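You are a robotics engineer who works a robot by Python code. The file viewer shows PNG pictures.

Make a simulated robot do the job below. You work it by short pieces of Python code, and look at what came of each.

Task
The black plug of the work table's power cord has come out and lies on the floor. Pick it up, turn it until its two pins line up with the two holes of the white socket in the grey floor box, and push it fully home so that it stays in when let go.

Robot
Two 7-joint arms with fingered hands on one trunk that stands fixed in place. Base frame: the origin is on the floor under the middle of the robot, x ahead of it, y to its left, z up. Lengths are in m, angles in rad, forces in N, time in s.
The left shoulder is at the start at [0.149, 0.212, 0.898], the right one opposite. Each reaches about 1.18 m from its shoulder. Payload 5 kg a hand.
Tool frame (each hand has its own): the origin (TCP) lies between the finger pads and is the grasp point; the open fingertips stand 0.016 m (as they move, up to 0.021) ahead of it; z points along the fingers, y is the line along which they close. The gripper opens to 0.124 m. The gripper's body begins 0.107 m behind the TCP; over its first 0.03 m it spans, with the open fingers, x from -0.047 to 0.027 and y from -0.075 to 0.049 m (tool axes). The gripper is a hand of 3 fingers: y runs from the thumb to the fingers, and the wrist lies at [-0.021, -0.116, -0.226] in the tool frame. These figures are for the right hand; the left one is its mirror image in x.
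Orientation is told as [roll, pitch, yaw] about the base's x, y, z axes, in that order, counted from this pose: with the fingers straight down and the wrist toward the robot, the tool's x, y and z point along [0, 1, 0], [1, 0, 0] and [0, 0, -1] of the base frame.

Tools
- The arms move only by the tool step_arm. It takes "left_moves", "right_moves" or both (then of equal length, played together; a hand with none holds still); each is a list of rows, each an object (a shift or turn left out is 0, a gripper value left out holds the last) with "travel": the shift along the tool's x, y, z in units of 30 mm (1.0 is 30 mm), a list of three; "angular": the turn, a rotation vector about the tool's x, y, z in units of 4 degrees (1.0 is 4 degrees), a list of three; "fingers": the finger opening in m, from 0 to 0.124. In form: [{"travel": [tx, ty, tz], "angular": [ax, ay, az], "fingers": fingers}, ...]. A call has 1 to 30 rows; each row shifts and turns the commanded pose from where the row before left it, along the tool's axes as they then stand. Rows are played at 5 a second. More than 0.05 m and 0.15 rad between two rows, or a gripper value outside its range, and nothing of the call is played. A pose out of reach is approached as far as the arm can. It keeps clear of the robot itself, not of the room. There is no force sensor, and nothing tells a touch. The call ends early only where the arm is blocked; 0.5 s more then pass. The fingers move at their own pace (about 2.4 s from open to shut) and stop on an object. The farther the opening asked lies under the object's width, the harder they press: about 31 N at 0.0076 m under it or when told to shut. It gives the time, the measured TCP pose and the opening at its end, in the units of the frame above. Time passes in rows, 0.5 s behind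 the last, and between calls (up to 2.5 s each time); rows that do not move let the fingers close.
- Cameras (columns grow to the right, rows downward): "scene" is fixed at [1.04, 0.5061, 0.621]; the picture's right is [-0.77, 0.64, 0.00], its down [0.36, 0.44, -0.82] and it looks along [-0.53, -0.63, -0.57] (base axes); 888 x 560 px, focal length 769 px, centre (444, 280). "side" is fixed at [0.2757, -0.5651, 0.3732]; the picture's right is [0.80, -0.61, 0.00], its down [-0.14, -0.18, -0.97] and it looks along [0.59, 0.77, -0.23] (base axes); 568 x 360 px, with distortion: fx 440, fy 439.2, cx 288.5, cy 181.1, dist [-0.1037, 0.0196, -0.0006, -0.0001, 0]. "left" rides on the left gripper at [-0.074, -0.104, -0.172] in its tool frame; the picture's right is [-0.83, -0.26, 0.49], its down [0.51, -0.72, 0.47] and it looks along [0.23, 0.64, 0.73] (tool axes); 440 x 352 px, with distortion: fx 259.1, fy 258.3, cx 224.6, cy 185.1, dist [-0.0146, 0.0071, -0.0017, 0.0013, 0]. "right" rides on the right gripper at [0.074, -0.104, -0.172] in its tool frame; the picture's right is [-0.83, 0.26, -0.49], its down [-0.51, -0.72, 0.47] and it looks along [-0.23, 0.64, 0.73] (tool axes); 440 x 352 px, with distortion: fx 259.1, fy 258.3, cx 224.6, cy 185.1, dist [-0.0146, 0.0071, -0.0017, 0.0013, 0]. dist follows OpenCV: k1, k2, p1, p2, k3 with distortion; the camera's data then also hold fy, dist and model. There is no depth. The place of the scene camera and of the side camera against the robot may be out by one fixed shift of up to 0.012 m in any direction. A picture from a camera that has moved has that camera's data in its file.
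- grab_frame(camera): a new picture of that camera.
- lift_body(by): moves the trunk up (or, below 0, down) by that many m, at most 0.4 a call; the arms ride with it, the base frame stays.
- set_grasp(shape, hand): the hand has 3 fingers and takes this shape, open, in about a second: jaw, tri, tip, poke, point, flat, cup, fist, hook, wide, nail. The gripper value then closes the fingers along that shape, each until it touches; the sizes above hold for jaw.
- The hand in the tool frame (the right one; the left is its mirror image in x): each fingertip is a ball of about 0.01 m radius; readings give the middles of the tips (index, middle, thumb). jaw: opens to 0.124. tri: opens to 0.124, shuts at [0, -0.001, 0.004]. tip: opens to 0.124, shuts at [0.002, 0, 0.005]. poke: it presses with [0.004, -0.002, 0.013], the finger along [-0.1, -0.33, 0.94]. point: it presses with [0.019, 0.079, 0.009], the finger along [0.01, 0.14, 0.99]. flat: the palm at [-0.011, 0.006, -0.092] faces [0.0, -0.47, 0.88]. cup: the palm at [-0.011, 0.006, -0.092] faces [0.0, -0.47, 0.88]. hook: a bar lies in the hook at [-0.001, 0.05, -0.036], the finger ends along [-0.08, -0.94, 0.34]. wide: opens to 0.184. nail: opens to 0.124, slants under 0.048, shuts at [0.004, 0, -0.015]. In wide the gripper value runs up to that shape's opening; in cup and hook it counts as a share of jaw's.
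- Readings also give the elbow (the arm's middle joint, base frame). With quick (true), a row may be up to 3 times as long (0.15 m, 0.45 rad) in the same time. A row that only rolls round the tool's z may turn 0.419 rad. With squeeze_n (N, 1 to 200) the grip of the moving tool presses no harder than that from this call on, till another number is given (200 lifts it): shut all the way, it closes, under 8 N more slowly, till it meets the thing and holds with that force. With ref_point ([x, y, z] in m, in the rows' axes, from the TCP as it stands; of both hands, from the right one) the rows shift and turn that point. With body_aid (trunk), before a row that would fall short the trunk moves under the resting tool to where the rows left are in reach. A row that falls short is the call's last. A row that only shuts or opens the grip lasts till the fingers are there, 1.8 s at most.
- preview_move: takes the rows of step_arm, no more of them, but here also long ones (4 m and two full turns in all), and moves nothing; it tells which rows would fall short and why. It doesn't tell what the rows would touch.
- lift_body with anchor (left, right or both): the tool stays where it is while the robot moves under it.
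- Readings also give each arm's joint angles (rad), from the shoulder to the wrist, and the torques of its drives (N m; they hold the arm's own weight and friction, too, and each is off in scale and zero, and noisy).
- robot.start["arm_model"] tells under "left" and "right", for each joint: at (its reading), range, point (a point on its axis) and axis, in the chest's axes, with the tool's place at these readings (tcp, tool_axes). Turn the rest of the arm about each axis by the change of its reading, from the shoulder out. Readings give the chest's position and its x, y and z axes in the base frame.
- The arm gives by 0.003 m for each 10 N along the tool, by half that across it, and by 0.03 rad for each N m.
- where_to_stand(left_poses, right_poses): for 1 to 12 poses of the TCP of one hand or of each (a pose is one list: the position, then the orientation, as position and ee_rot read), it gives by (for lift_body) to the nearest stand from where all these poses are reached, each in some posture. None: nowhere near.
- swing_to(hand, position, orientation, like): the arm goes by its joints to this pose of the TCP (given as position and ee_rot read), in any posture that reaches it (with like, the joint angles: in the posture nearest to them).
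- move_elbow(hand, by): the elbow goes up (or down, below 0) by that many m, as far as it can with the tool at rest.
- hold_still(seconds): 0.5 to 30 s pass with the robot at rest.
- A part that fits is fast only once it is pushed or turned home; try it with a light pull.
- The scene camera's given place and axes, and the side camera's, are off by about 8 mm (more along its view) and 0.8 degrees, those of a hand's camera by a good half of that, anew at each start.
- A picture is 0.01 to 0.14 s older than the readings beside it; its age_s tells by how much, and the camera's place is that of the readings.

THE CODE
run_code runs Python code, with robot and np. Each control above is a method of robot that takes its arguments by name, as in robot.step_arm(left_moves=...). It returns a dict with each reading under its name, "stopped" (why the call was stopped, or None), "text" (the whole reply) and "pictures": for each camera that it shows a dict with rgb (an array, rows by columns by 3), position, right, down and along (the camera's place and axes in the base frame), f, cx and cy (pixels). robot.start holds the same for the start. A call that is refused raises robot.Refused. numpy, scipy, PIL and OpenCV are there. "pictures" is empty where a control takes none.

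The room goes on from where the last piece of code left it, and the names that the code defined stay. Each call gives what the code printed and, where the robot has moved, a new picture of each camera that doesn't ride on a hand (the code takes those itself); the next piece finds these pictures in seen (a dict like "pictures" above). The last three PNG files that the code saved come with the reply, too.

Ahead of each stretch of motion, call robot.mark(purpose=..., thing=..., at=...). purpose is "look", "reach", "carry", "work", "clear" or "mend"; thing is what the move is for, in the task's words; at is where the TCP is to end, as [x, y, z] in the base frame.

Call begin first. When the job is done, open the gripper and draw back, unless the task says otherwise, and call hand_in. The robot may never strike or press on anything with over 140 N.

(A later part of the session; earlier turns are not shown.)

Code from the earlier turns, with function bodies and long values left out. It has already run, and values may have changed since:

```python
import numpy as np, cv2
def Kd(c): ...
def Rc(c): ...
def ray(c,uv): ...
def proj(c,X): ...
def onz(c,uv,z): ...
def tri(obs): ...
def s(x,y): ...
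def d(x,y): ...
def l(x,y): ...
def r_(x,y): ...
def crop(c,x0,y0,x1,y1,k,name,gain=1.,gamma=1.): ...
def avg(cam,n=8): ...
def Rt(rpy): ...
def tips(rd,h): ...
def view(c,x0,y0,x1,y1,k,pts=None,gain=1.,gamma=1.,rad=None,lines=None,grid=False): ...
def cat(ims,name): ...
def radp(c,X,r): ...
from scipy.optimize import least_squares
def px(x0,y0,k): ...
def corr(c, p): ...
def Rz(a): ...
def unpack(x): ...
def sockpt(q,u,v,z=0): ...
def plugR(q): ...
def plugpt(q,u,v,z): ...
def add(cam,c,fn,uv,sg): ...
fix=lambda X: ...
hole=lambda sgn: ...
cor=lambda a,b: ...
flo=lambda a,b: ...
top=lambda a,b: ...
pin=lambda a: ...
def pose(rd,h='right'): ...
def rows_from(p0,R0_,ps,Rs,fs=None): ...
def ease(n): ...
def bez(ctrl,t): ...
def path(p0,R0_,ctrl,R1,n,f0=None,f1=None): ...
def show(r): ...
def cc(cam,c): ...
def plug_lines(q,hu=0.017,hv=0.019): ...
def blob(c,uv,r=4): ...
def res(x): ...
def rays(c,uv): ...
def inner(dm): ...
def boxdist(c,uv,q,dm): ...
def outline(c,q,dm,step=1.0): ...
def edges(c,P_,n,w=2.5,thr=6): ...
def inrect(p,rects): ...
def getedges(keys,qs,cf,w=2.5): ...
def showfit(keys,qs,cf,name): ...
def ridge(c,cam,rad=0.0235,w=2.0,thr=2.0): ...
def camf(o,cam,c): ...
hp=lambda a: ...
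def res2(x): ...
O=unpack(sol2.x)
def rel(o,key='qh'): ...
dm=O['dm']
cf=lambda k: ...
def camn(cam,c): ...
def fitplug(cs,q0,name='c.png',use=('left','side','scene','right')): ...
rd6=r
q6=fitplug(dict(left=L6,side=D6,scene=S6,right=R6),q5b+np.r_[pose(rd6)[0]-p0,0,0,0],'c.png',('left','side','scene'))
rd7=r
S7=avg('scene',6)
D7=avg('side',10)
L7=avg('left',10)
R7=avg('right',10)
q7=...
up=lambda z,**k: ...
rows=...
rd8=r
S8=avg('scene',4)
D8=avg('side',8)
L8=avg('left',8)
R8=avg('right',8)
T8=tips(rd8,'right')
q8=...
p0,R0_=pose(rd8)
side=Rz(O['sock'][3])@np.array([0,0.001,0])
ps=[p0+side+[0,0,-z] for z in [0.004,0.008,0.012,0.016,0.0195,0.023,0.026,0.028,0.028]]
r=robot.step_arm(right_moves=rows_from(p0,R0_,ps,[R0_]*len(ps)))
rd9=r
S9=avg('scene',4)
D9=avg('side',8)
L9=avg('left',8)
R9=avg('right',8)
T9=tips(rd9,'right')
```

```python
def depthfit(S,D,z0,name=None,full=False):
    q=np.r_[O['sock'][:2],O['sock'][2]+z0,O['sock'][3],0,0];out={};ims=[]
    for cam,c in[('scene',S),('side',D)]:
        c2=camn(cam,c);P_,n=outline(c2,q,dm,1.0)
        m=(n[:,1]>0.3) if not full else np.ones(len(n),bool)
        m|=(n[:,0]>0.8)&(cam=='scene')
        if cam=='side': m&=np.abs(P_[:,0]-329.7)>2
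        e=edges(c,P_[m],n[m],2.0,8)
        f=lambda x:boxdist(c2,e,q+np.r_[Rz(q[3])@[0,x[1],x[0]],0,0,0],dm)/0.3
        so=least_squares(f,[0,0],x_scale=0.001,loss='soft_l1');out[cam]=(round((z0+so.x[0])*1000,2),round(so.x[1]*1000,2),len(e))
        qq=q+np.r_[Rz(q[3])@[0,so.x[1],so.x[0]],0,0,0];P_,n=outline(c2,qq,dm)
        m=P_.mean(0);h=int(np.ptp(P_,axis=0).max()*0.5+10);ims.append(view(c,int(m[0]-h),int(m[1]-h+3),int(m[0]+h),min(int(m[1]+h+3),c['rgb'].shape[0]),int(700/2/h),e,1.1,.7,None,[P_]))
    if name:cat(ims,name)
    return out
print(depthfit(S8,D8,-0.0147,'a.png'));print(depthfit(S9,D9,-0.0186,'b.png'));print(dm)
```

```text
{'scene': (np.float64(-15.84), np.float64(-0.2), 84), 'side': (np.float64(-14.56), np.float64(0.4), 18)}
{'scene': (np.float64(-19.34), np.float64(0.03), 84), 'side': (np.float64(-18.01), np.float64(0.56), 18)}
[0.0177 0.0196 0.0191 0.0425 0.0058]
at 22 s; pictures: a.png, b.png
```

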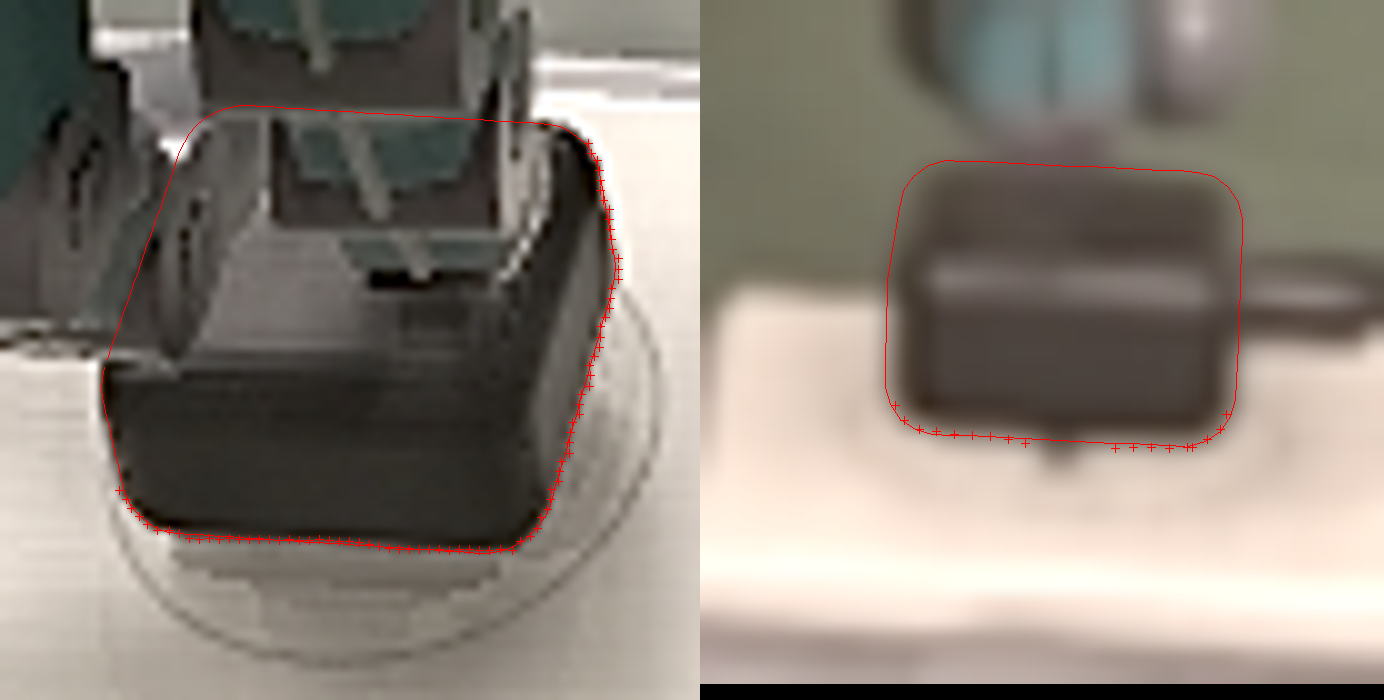

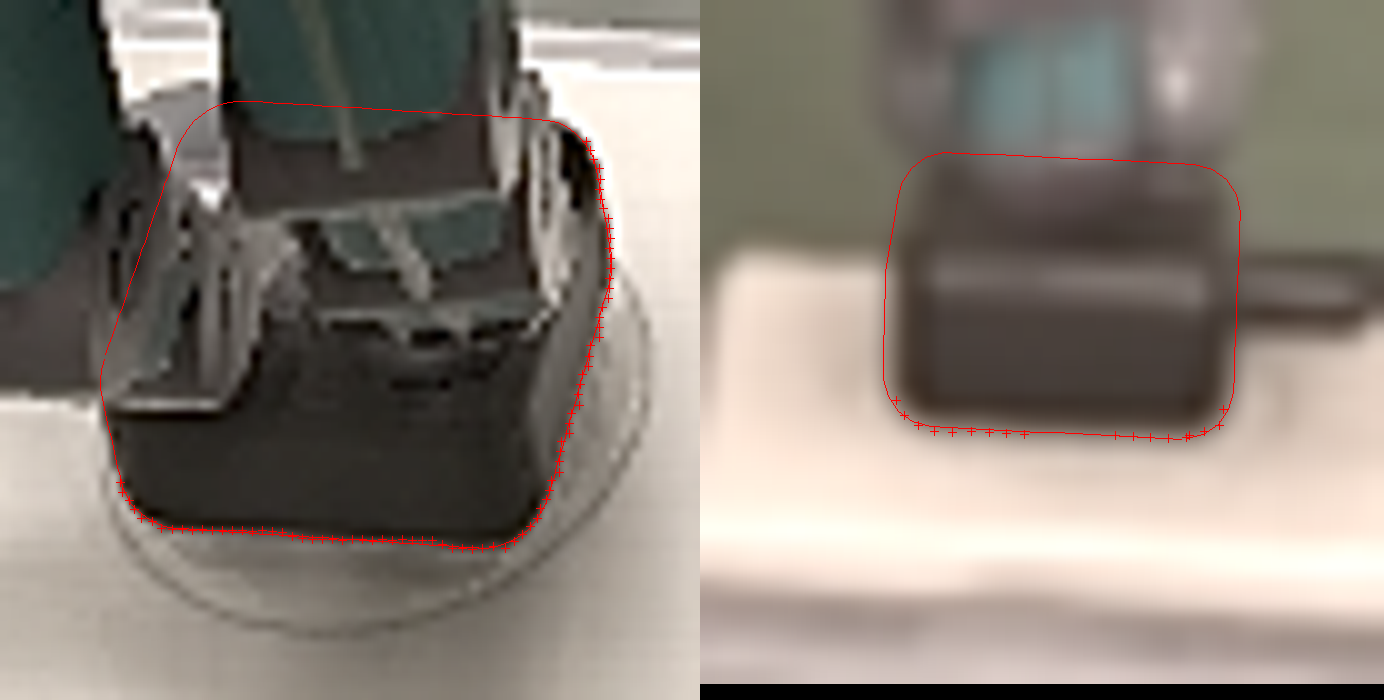

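```python
robot.mark(purpose='work',thing='black plug into the white socket',at=[0.8625,0.062,0.067])
p0,R0_=pose(rd8)
back=Rz(O['sock'][3])@np.array([-0.001,-0.0005,0])
ps=[p0+back*k+[0,0,-z] for k,z in [(.4,0.0025),(.8,0.005),(1,0.0065)]]
r=robot.step_arm(right_moves=rows_from(p0,R0_,ps,[R0_]*len(ps)));show(r);rd10=r
S10=avg('scene',4);D10=avg('side',8);L10=avg('left',8)
print(depthfit(S10,D10,-0.0186,'b.png'))
cat([crop(D10,307,208,353,256,16,None,1.0,.8),crop(L10,325,0,395,60,13,None,1.0,.8)],'a.png')
```

```text
t 23.0
stopped None
right_position [0.8627, 0.0631, 0.0685]
right_ee_rot [-0.006, -0.005, 0.794]
right_width 0.0003
right_fingertips [[0.0102, 0.0027, 0.0038], [-0.014, 0.0022, 0.0029], [0.0001, -0.006, 0.0024]]
right_joint angles [1.382, 0.169, -0.869, 1.044, 0.689, -0.709, -0.262]
right_joint torques [16.54, -0.5, -0.19, -0.68, -0.79, -0.44, -0.22]
right_elbow [0.4433, -0.2659, 0.4213]
left_position [0.6274, 0.2963, 0.1512]
left_ee_rot [0.0, -0.003, 0.0]
chest position [0.1543, -0.0008, 0.83]
trunk travel left (down, up) [0.0, 0.563]
{'scene': (np.float64(-19.31), np.float64(0.04), 84), 'side': (np.float64(-18.06), np.float64(0.59), 18)}
at 23 s; pictures: scene, side, b.png, a.png
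```

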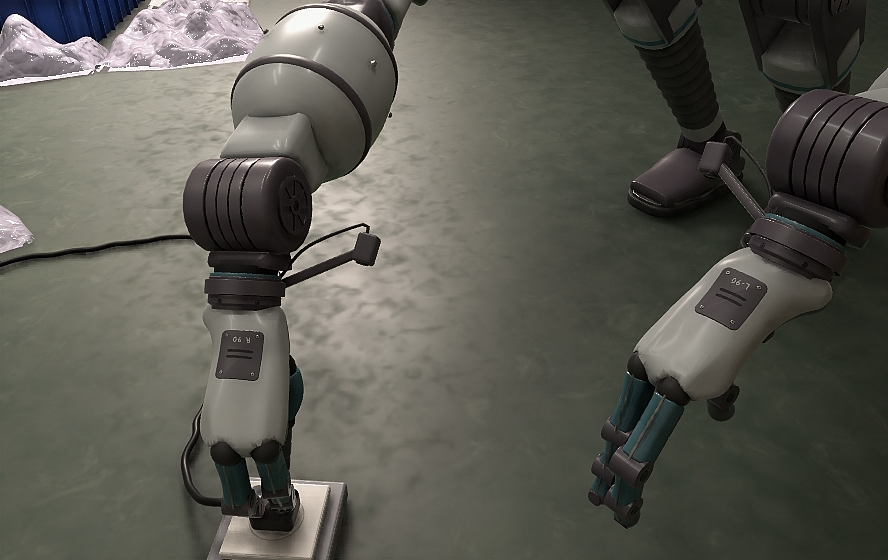

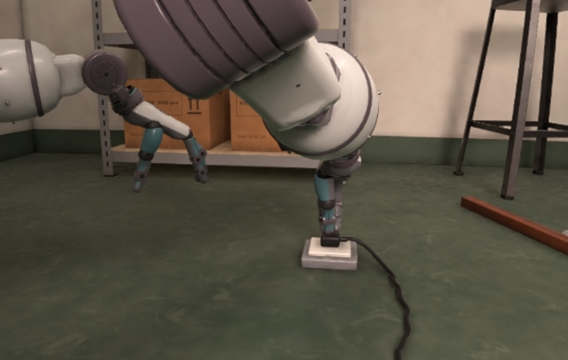

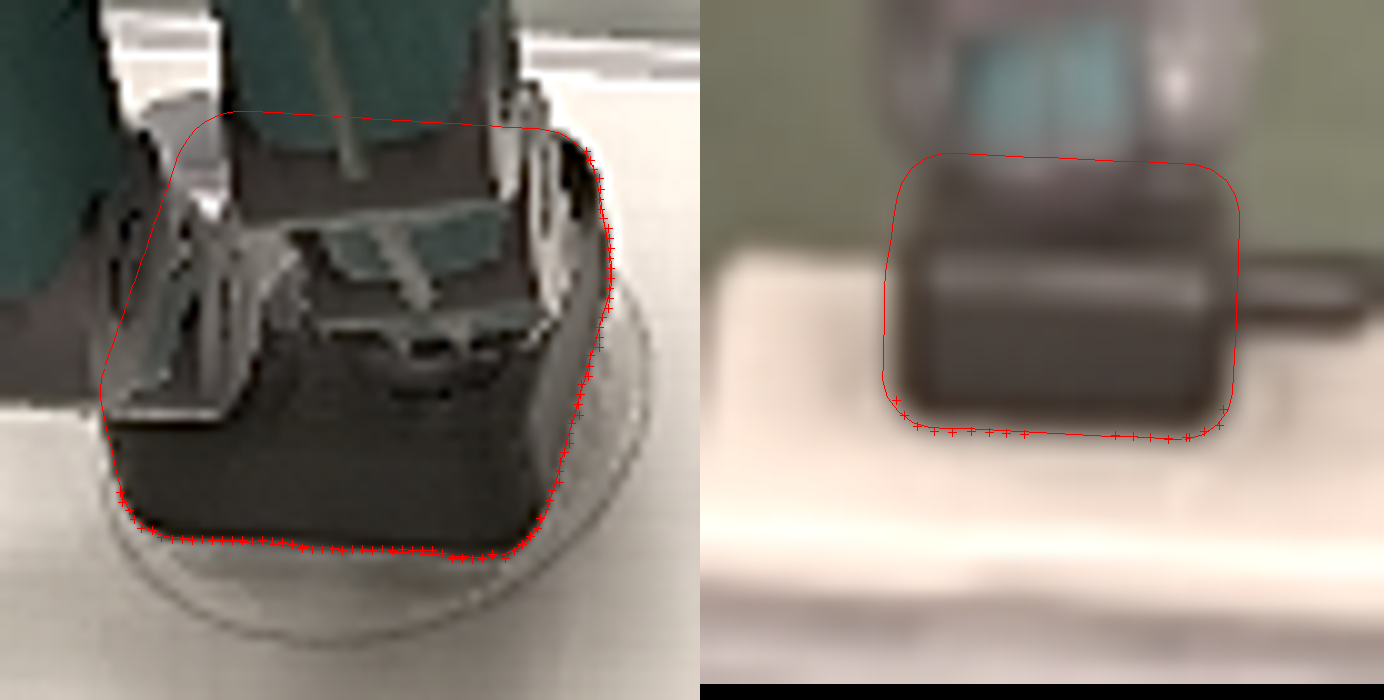

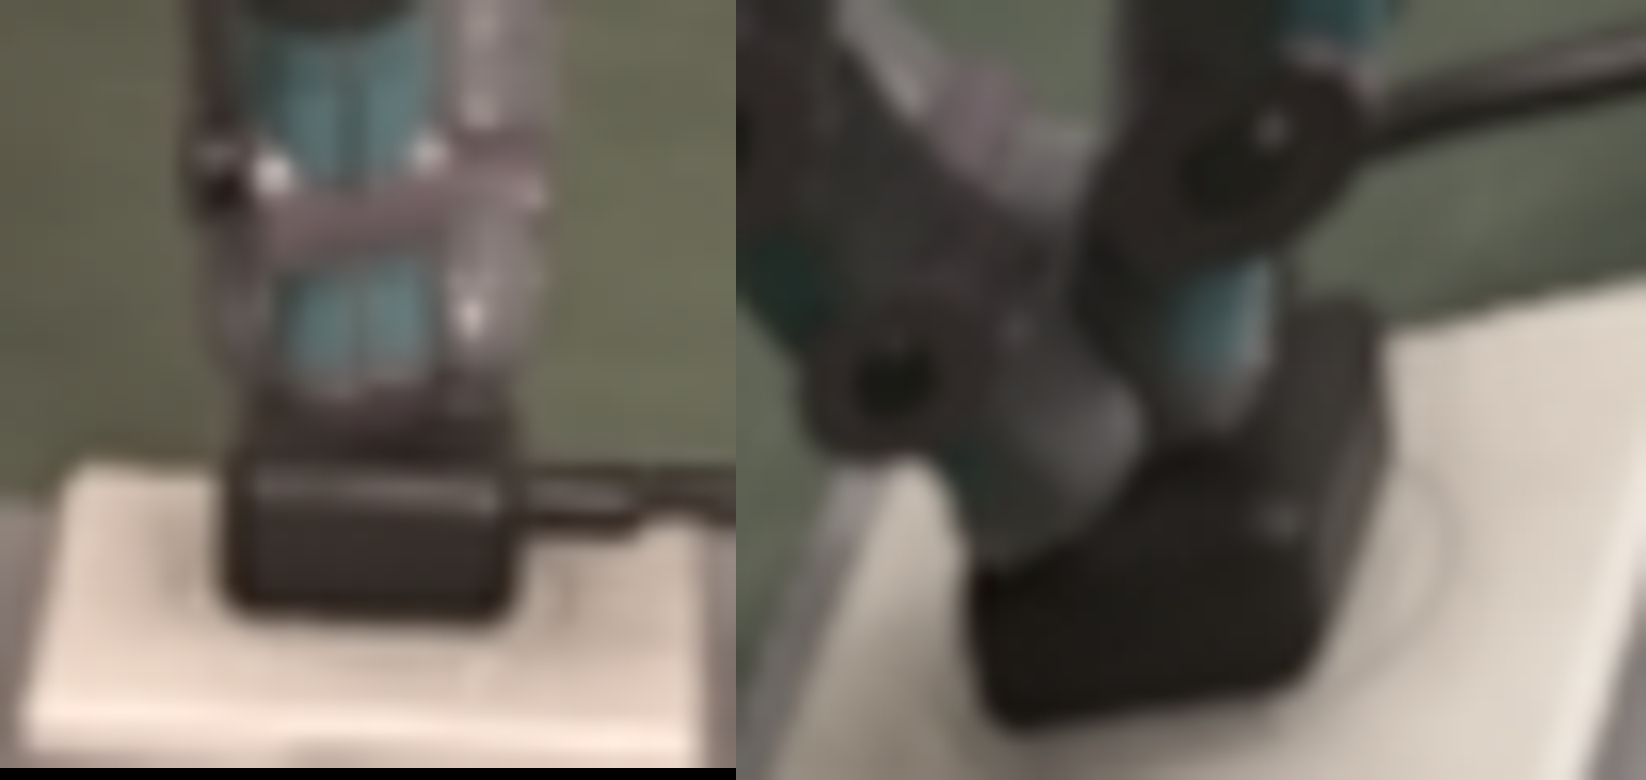

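```python
robot.mark(purpose='reach',thing='black plug, for a light pull',at=[0.860,0.059,0.049])
rows=[up(0.007),up(0.010),up(0.009),up(0.005,fingers=0.02),{'fingers':0.05},dict(travel=[0.001/0.03,0,0.005/0.03]),up(-0.010),up(-0.010),up(-0.0045)]
r=robot.step_arm(right_moves=rows);show(r)
Sa=avg('scene',2);Da=avg('side',4)
robot.mark(purpose='work',thing='black plug, light pull',at=[0.860,0.059,0.051])
r=robot.step_arm(right_moves=[{'fingers':0.0},{},up(0.0015),up(0.0015)],squeeze_n=5);show(r);rd11=r
S11=avg('scene',4);D11=avg('side',8);L11=avg('left',8)
cat([crop(D11,307,208,353,256,16,None,1.0,.8),crop(L11,325,0,395,60,13,None,1.0,.8)],'a.png')
q11=fitplug(dict(left=L11,side=D11,scene=S11),np.r_[O['sock'][:2],O['sock'][2]-0.0186,O['sock'][3],0,0],'c.png',('left','side','scene'))
cat([crop(Da,307,218,353,256,16,None,1.0,.8),crop(D11,307,218,353,256,16,None,1.0,.8)],'b.png')
```

```text
t 26.2
stopped None
right_position [0.8571, 0.0598, 0.0478]
right_ee_rot [-0.008, -0.002, 0.792]
right_width 0.0484
right_fingertips [[0.0091, 0.0347, 0.0054], [-0.0159, 0.0342, 0.0049], [0.0008, -0.0358, 0.0029]]
right_joint angles [1.372, 0.161, -0.867, 1.009, 0.689, -0.679, -0.284]
right_joint torques [39.01, -4.19, 8.25, 15.13, 0.39, 1.3, 0.31]
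right_elbow [0.4363, -0.2617, 0.4138]
left_position [0.6288, 0.2966, 0.1488]
left_ee_rot [0.001, 0.0, -0.001]
chest position [0.1596, -0.0004, 0.8274]
trunk travel left (down, up) [0.0, 0.563]
t 28.3
stopped None
right_position [0.8574, 0.0609, 0.0503]
right_ee_rot [-0.008, -0.001, 0.792]
right_width 0.033
right_fingertips [[0.0098, 0.0259, 0.005], [-0.015, 0.0267, 0.0031], [-0.0001, -0.0276, 0.0034]]
right_joint angles [1.372, 0.161, -0.866, 1.014, 0.686, -0.684, -0.279]
right_joint torques [41.14, -5.11, 9.06, 15.85, 0.68, 1.71, 0.29]
right_elbow [0.4363, -0.2617, 0.4138]
left_position [0.6288, 0.2966, 0.1487]
left_ee_rot [0.001, 0.0, -0.001]
chest position [0.1598, -0.0004, 0.8274]
trunk travel left (down, up) [0.0, 0.563]
rel [-0.0002  0.0009 -0.0184 -0.0034  0.0228  0.0116] +- [0.0004 0.0006 0.0002 0.01   0.0133 0.0182]
at 28 s; pictures: scene, side, a.png, c.png, b.png
```

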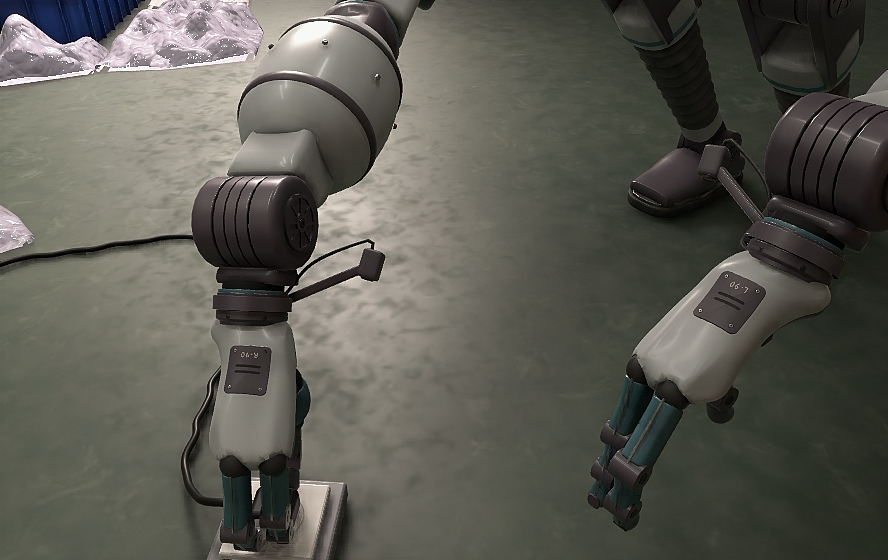

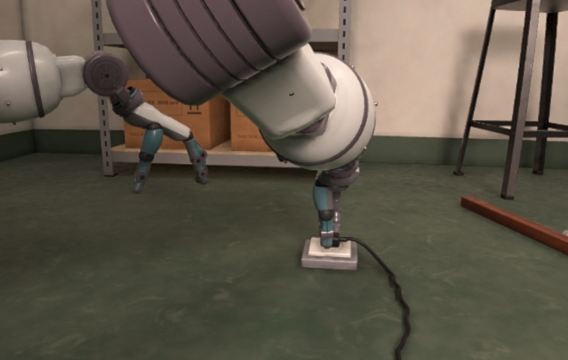

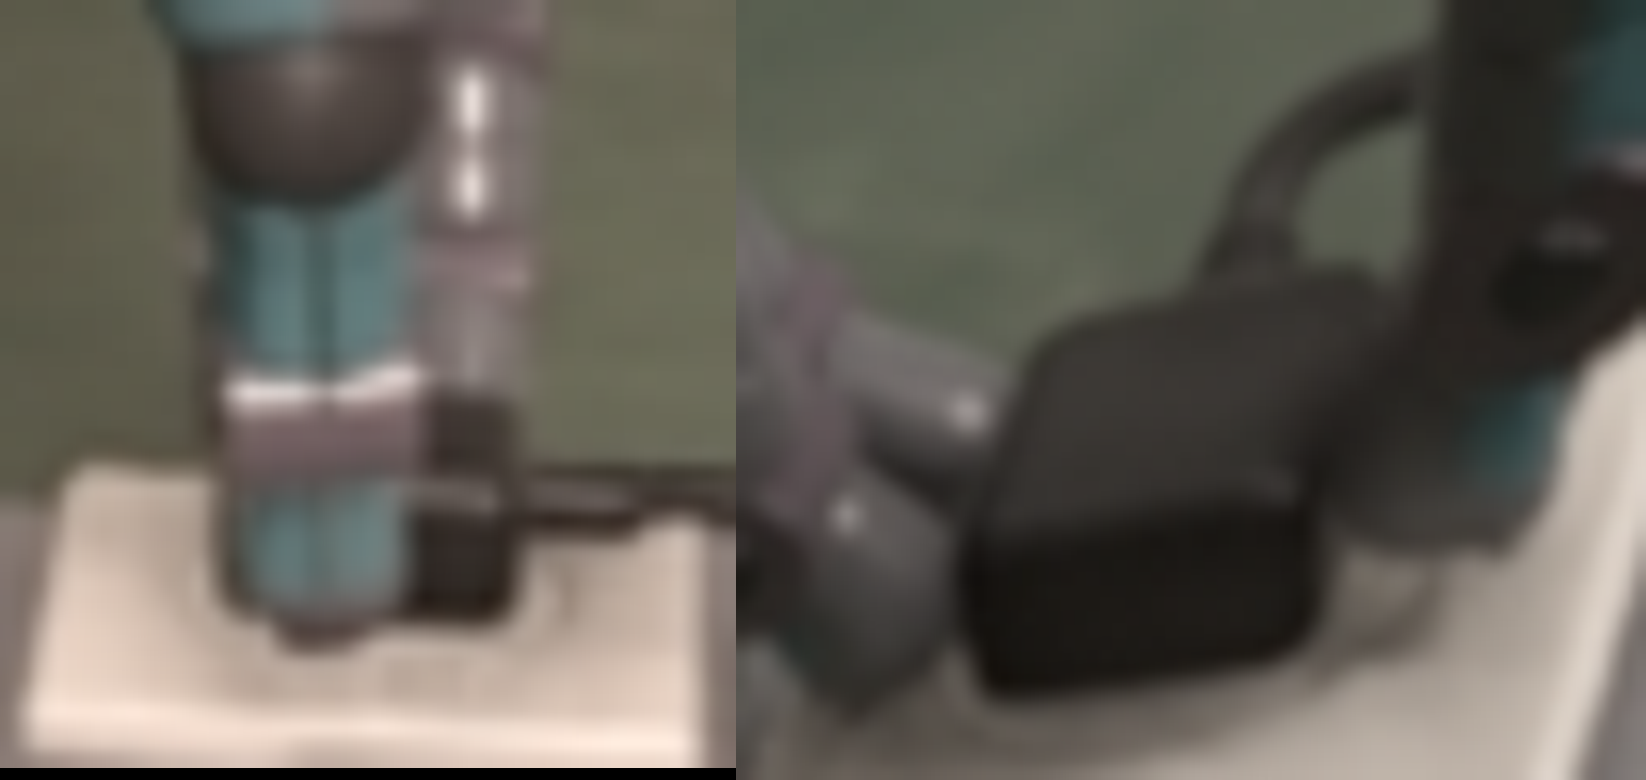

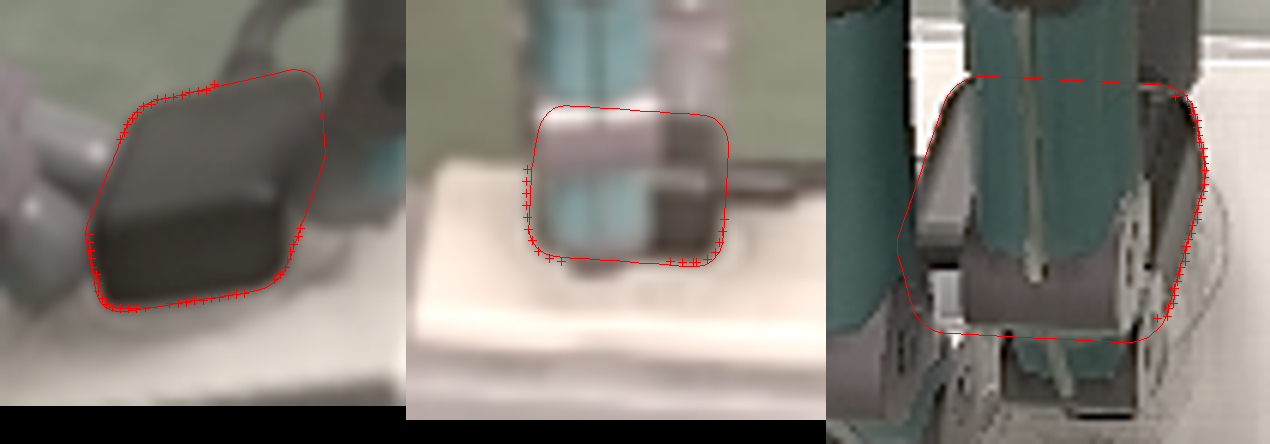

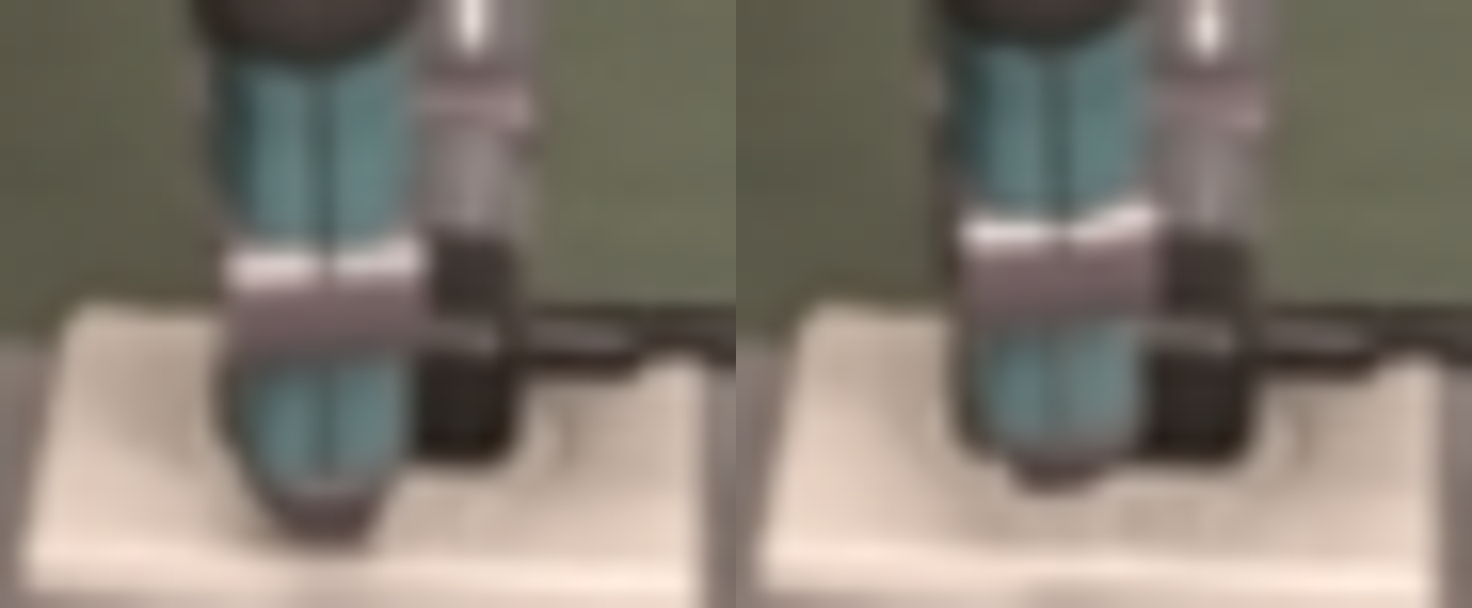

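```python
p0,R0_=pose(rd11)
end=np.array([0.79,-0.06,0.20])
robot.mark(purpose='clear',thing='black plug',at=[float(v) for v in end])
rows=[{'fingers':0.055}]+path(p0,R0_,[p0+[0,0,0.09],p0+[-0.01,-0.015,0.14],end],Rt([0,0,0.45]),12,0.055,0.124)
print(robot.preview_move(right_moves=rows)['text'])
r=robot.step_arm(right_moves=rows,squeeze_n=200);show(r)
S12=avg('scene',4);D12=avg('side',8);L12=avg('left',8)
print(depthfit(S12,D12,-0.0186,'b.png'))
cat([crop(D12,297,218,373,276,11,None,1.0,.8),crop(L12,310,0,420,95,8,None,1.0,.8)],'a.png')
```

```text
every row is in reach
right fingertips at the last pose, as now bent (base frame): [[0.811, -0.041, 0.195], [0.823, -0.062, 0.196], [0.767, -0.072, 0.196]]
t 32.6
stopped None
right_position [0.7921, -0.0606, 0.2012]
right_ee_rot [0.001, 0.0, 0.452]
right_width 0.1163
right_fingertips [[0.0082, 0.0699, 0.0037], [-0.0156, 0.0713, 0.0057], [0.0003, -0.0711, 0.0032]]
right_joint angles [1.161, 0.436, -0.679, 1.712, 0.393, -1.065, 0.257]
right_joint torques [31.52, 5.18, 9.73, 15.06, 0.05, 1.27, 0.23]
right_elbow [0.3403, -0.3944, 0.4032]
left_position [0.6288, 0.2964, 0.1488]
left_ee_rot [0.001, 0.0, -0.001]
chest position [0.1595, -0.0005, 0.8278]
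trunk travel left (down, up) [0.0, 0.563]
{'scene': (np.float64(-19.27), np.float64(0.03), 84), 'side': (np.float64(-18.08), np.float64(0.53), 18)}
at 38 s; pictures: scene, side, b.png, a.png
```

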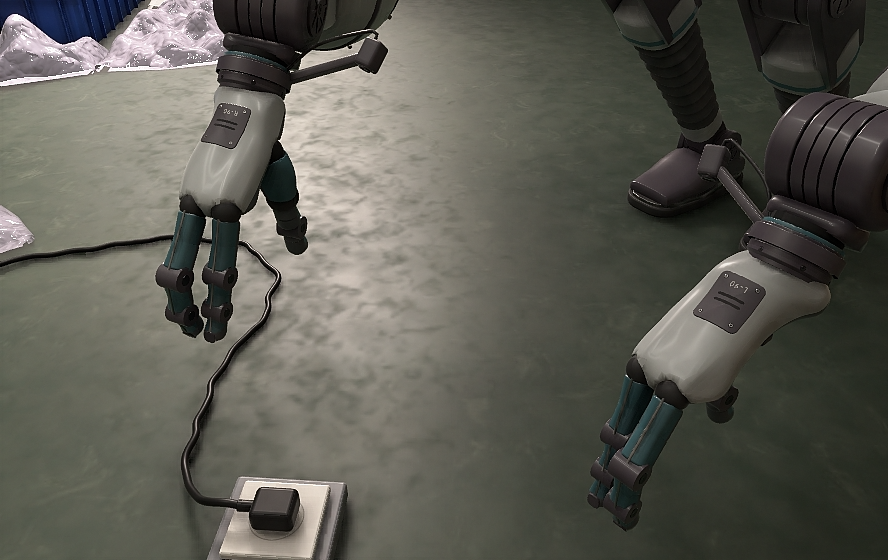

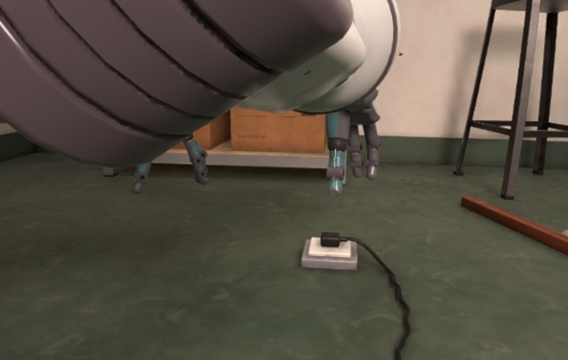

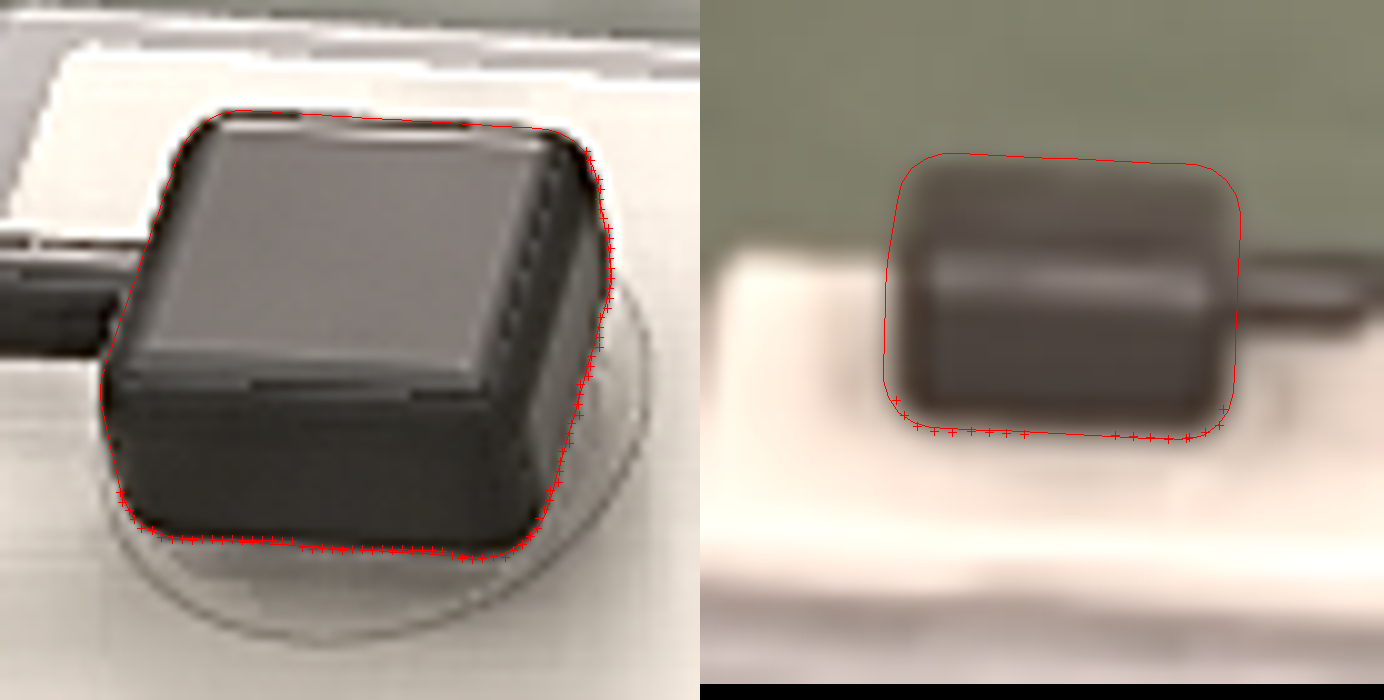

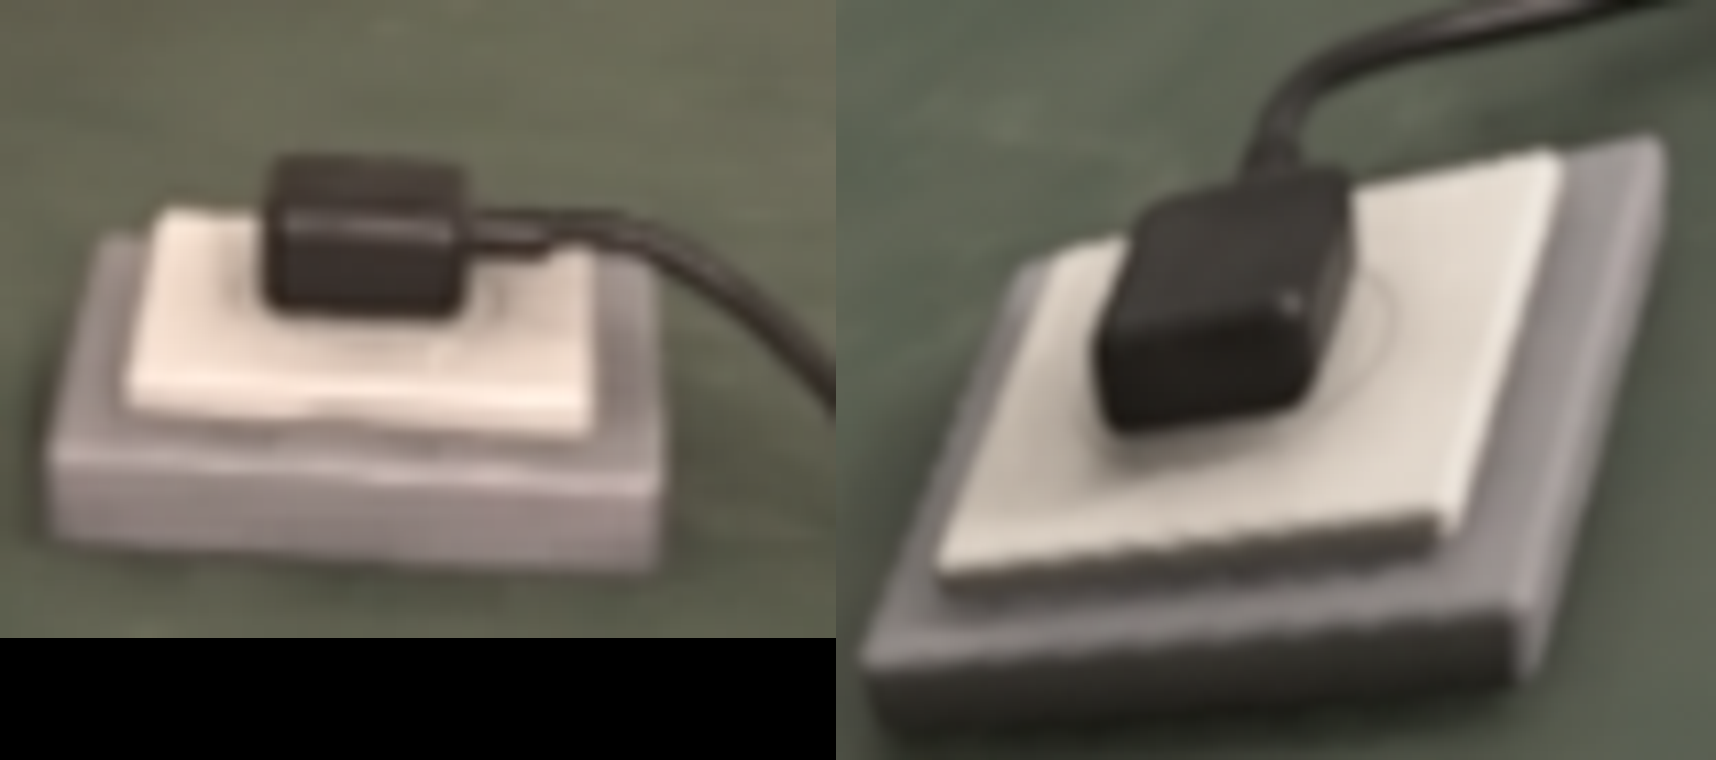

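Request:
hand_in()

```text
Handed in.
```

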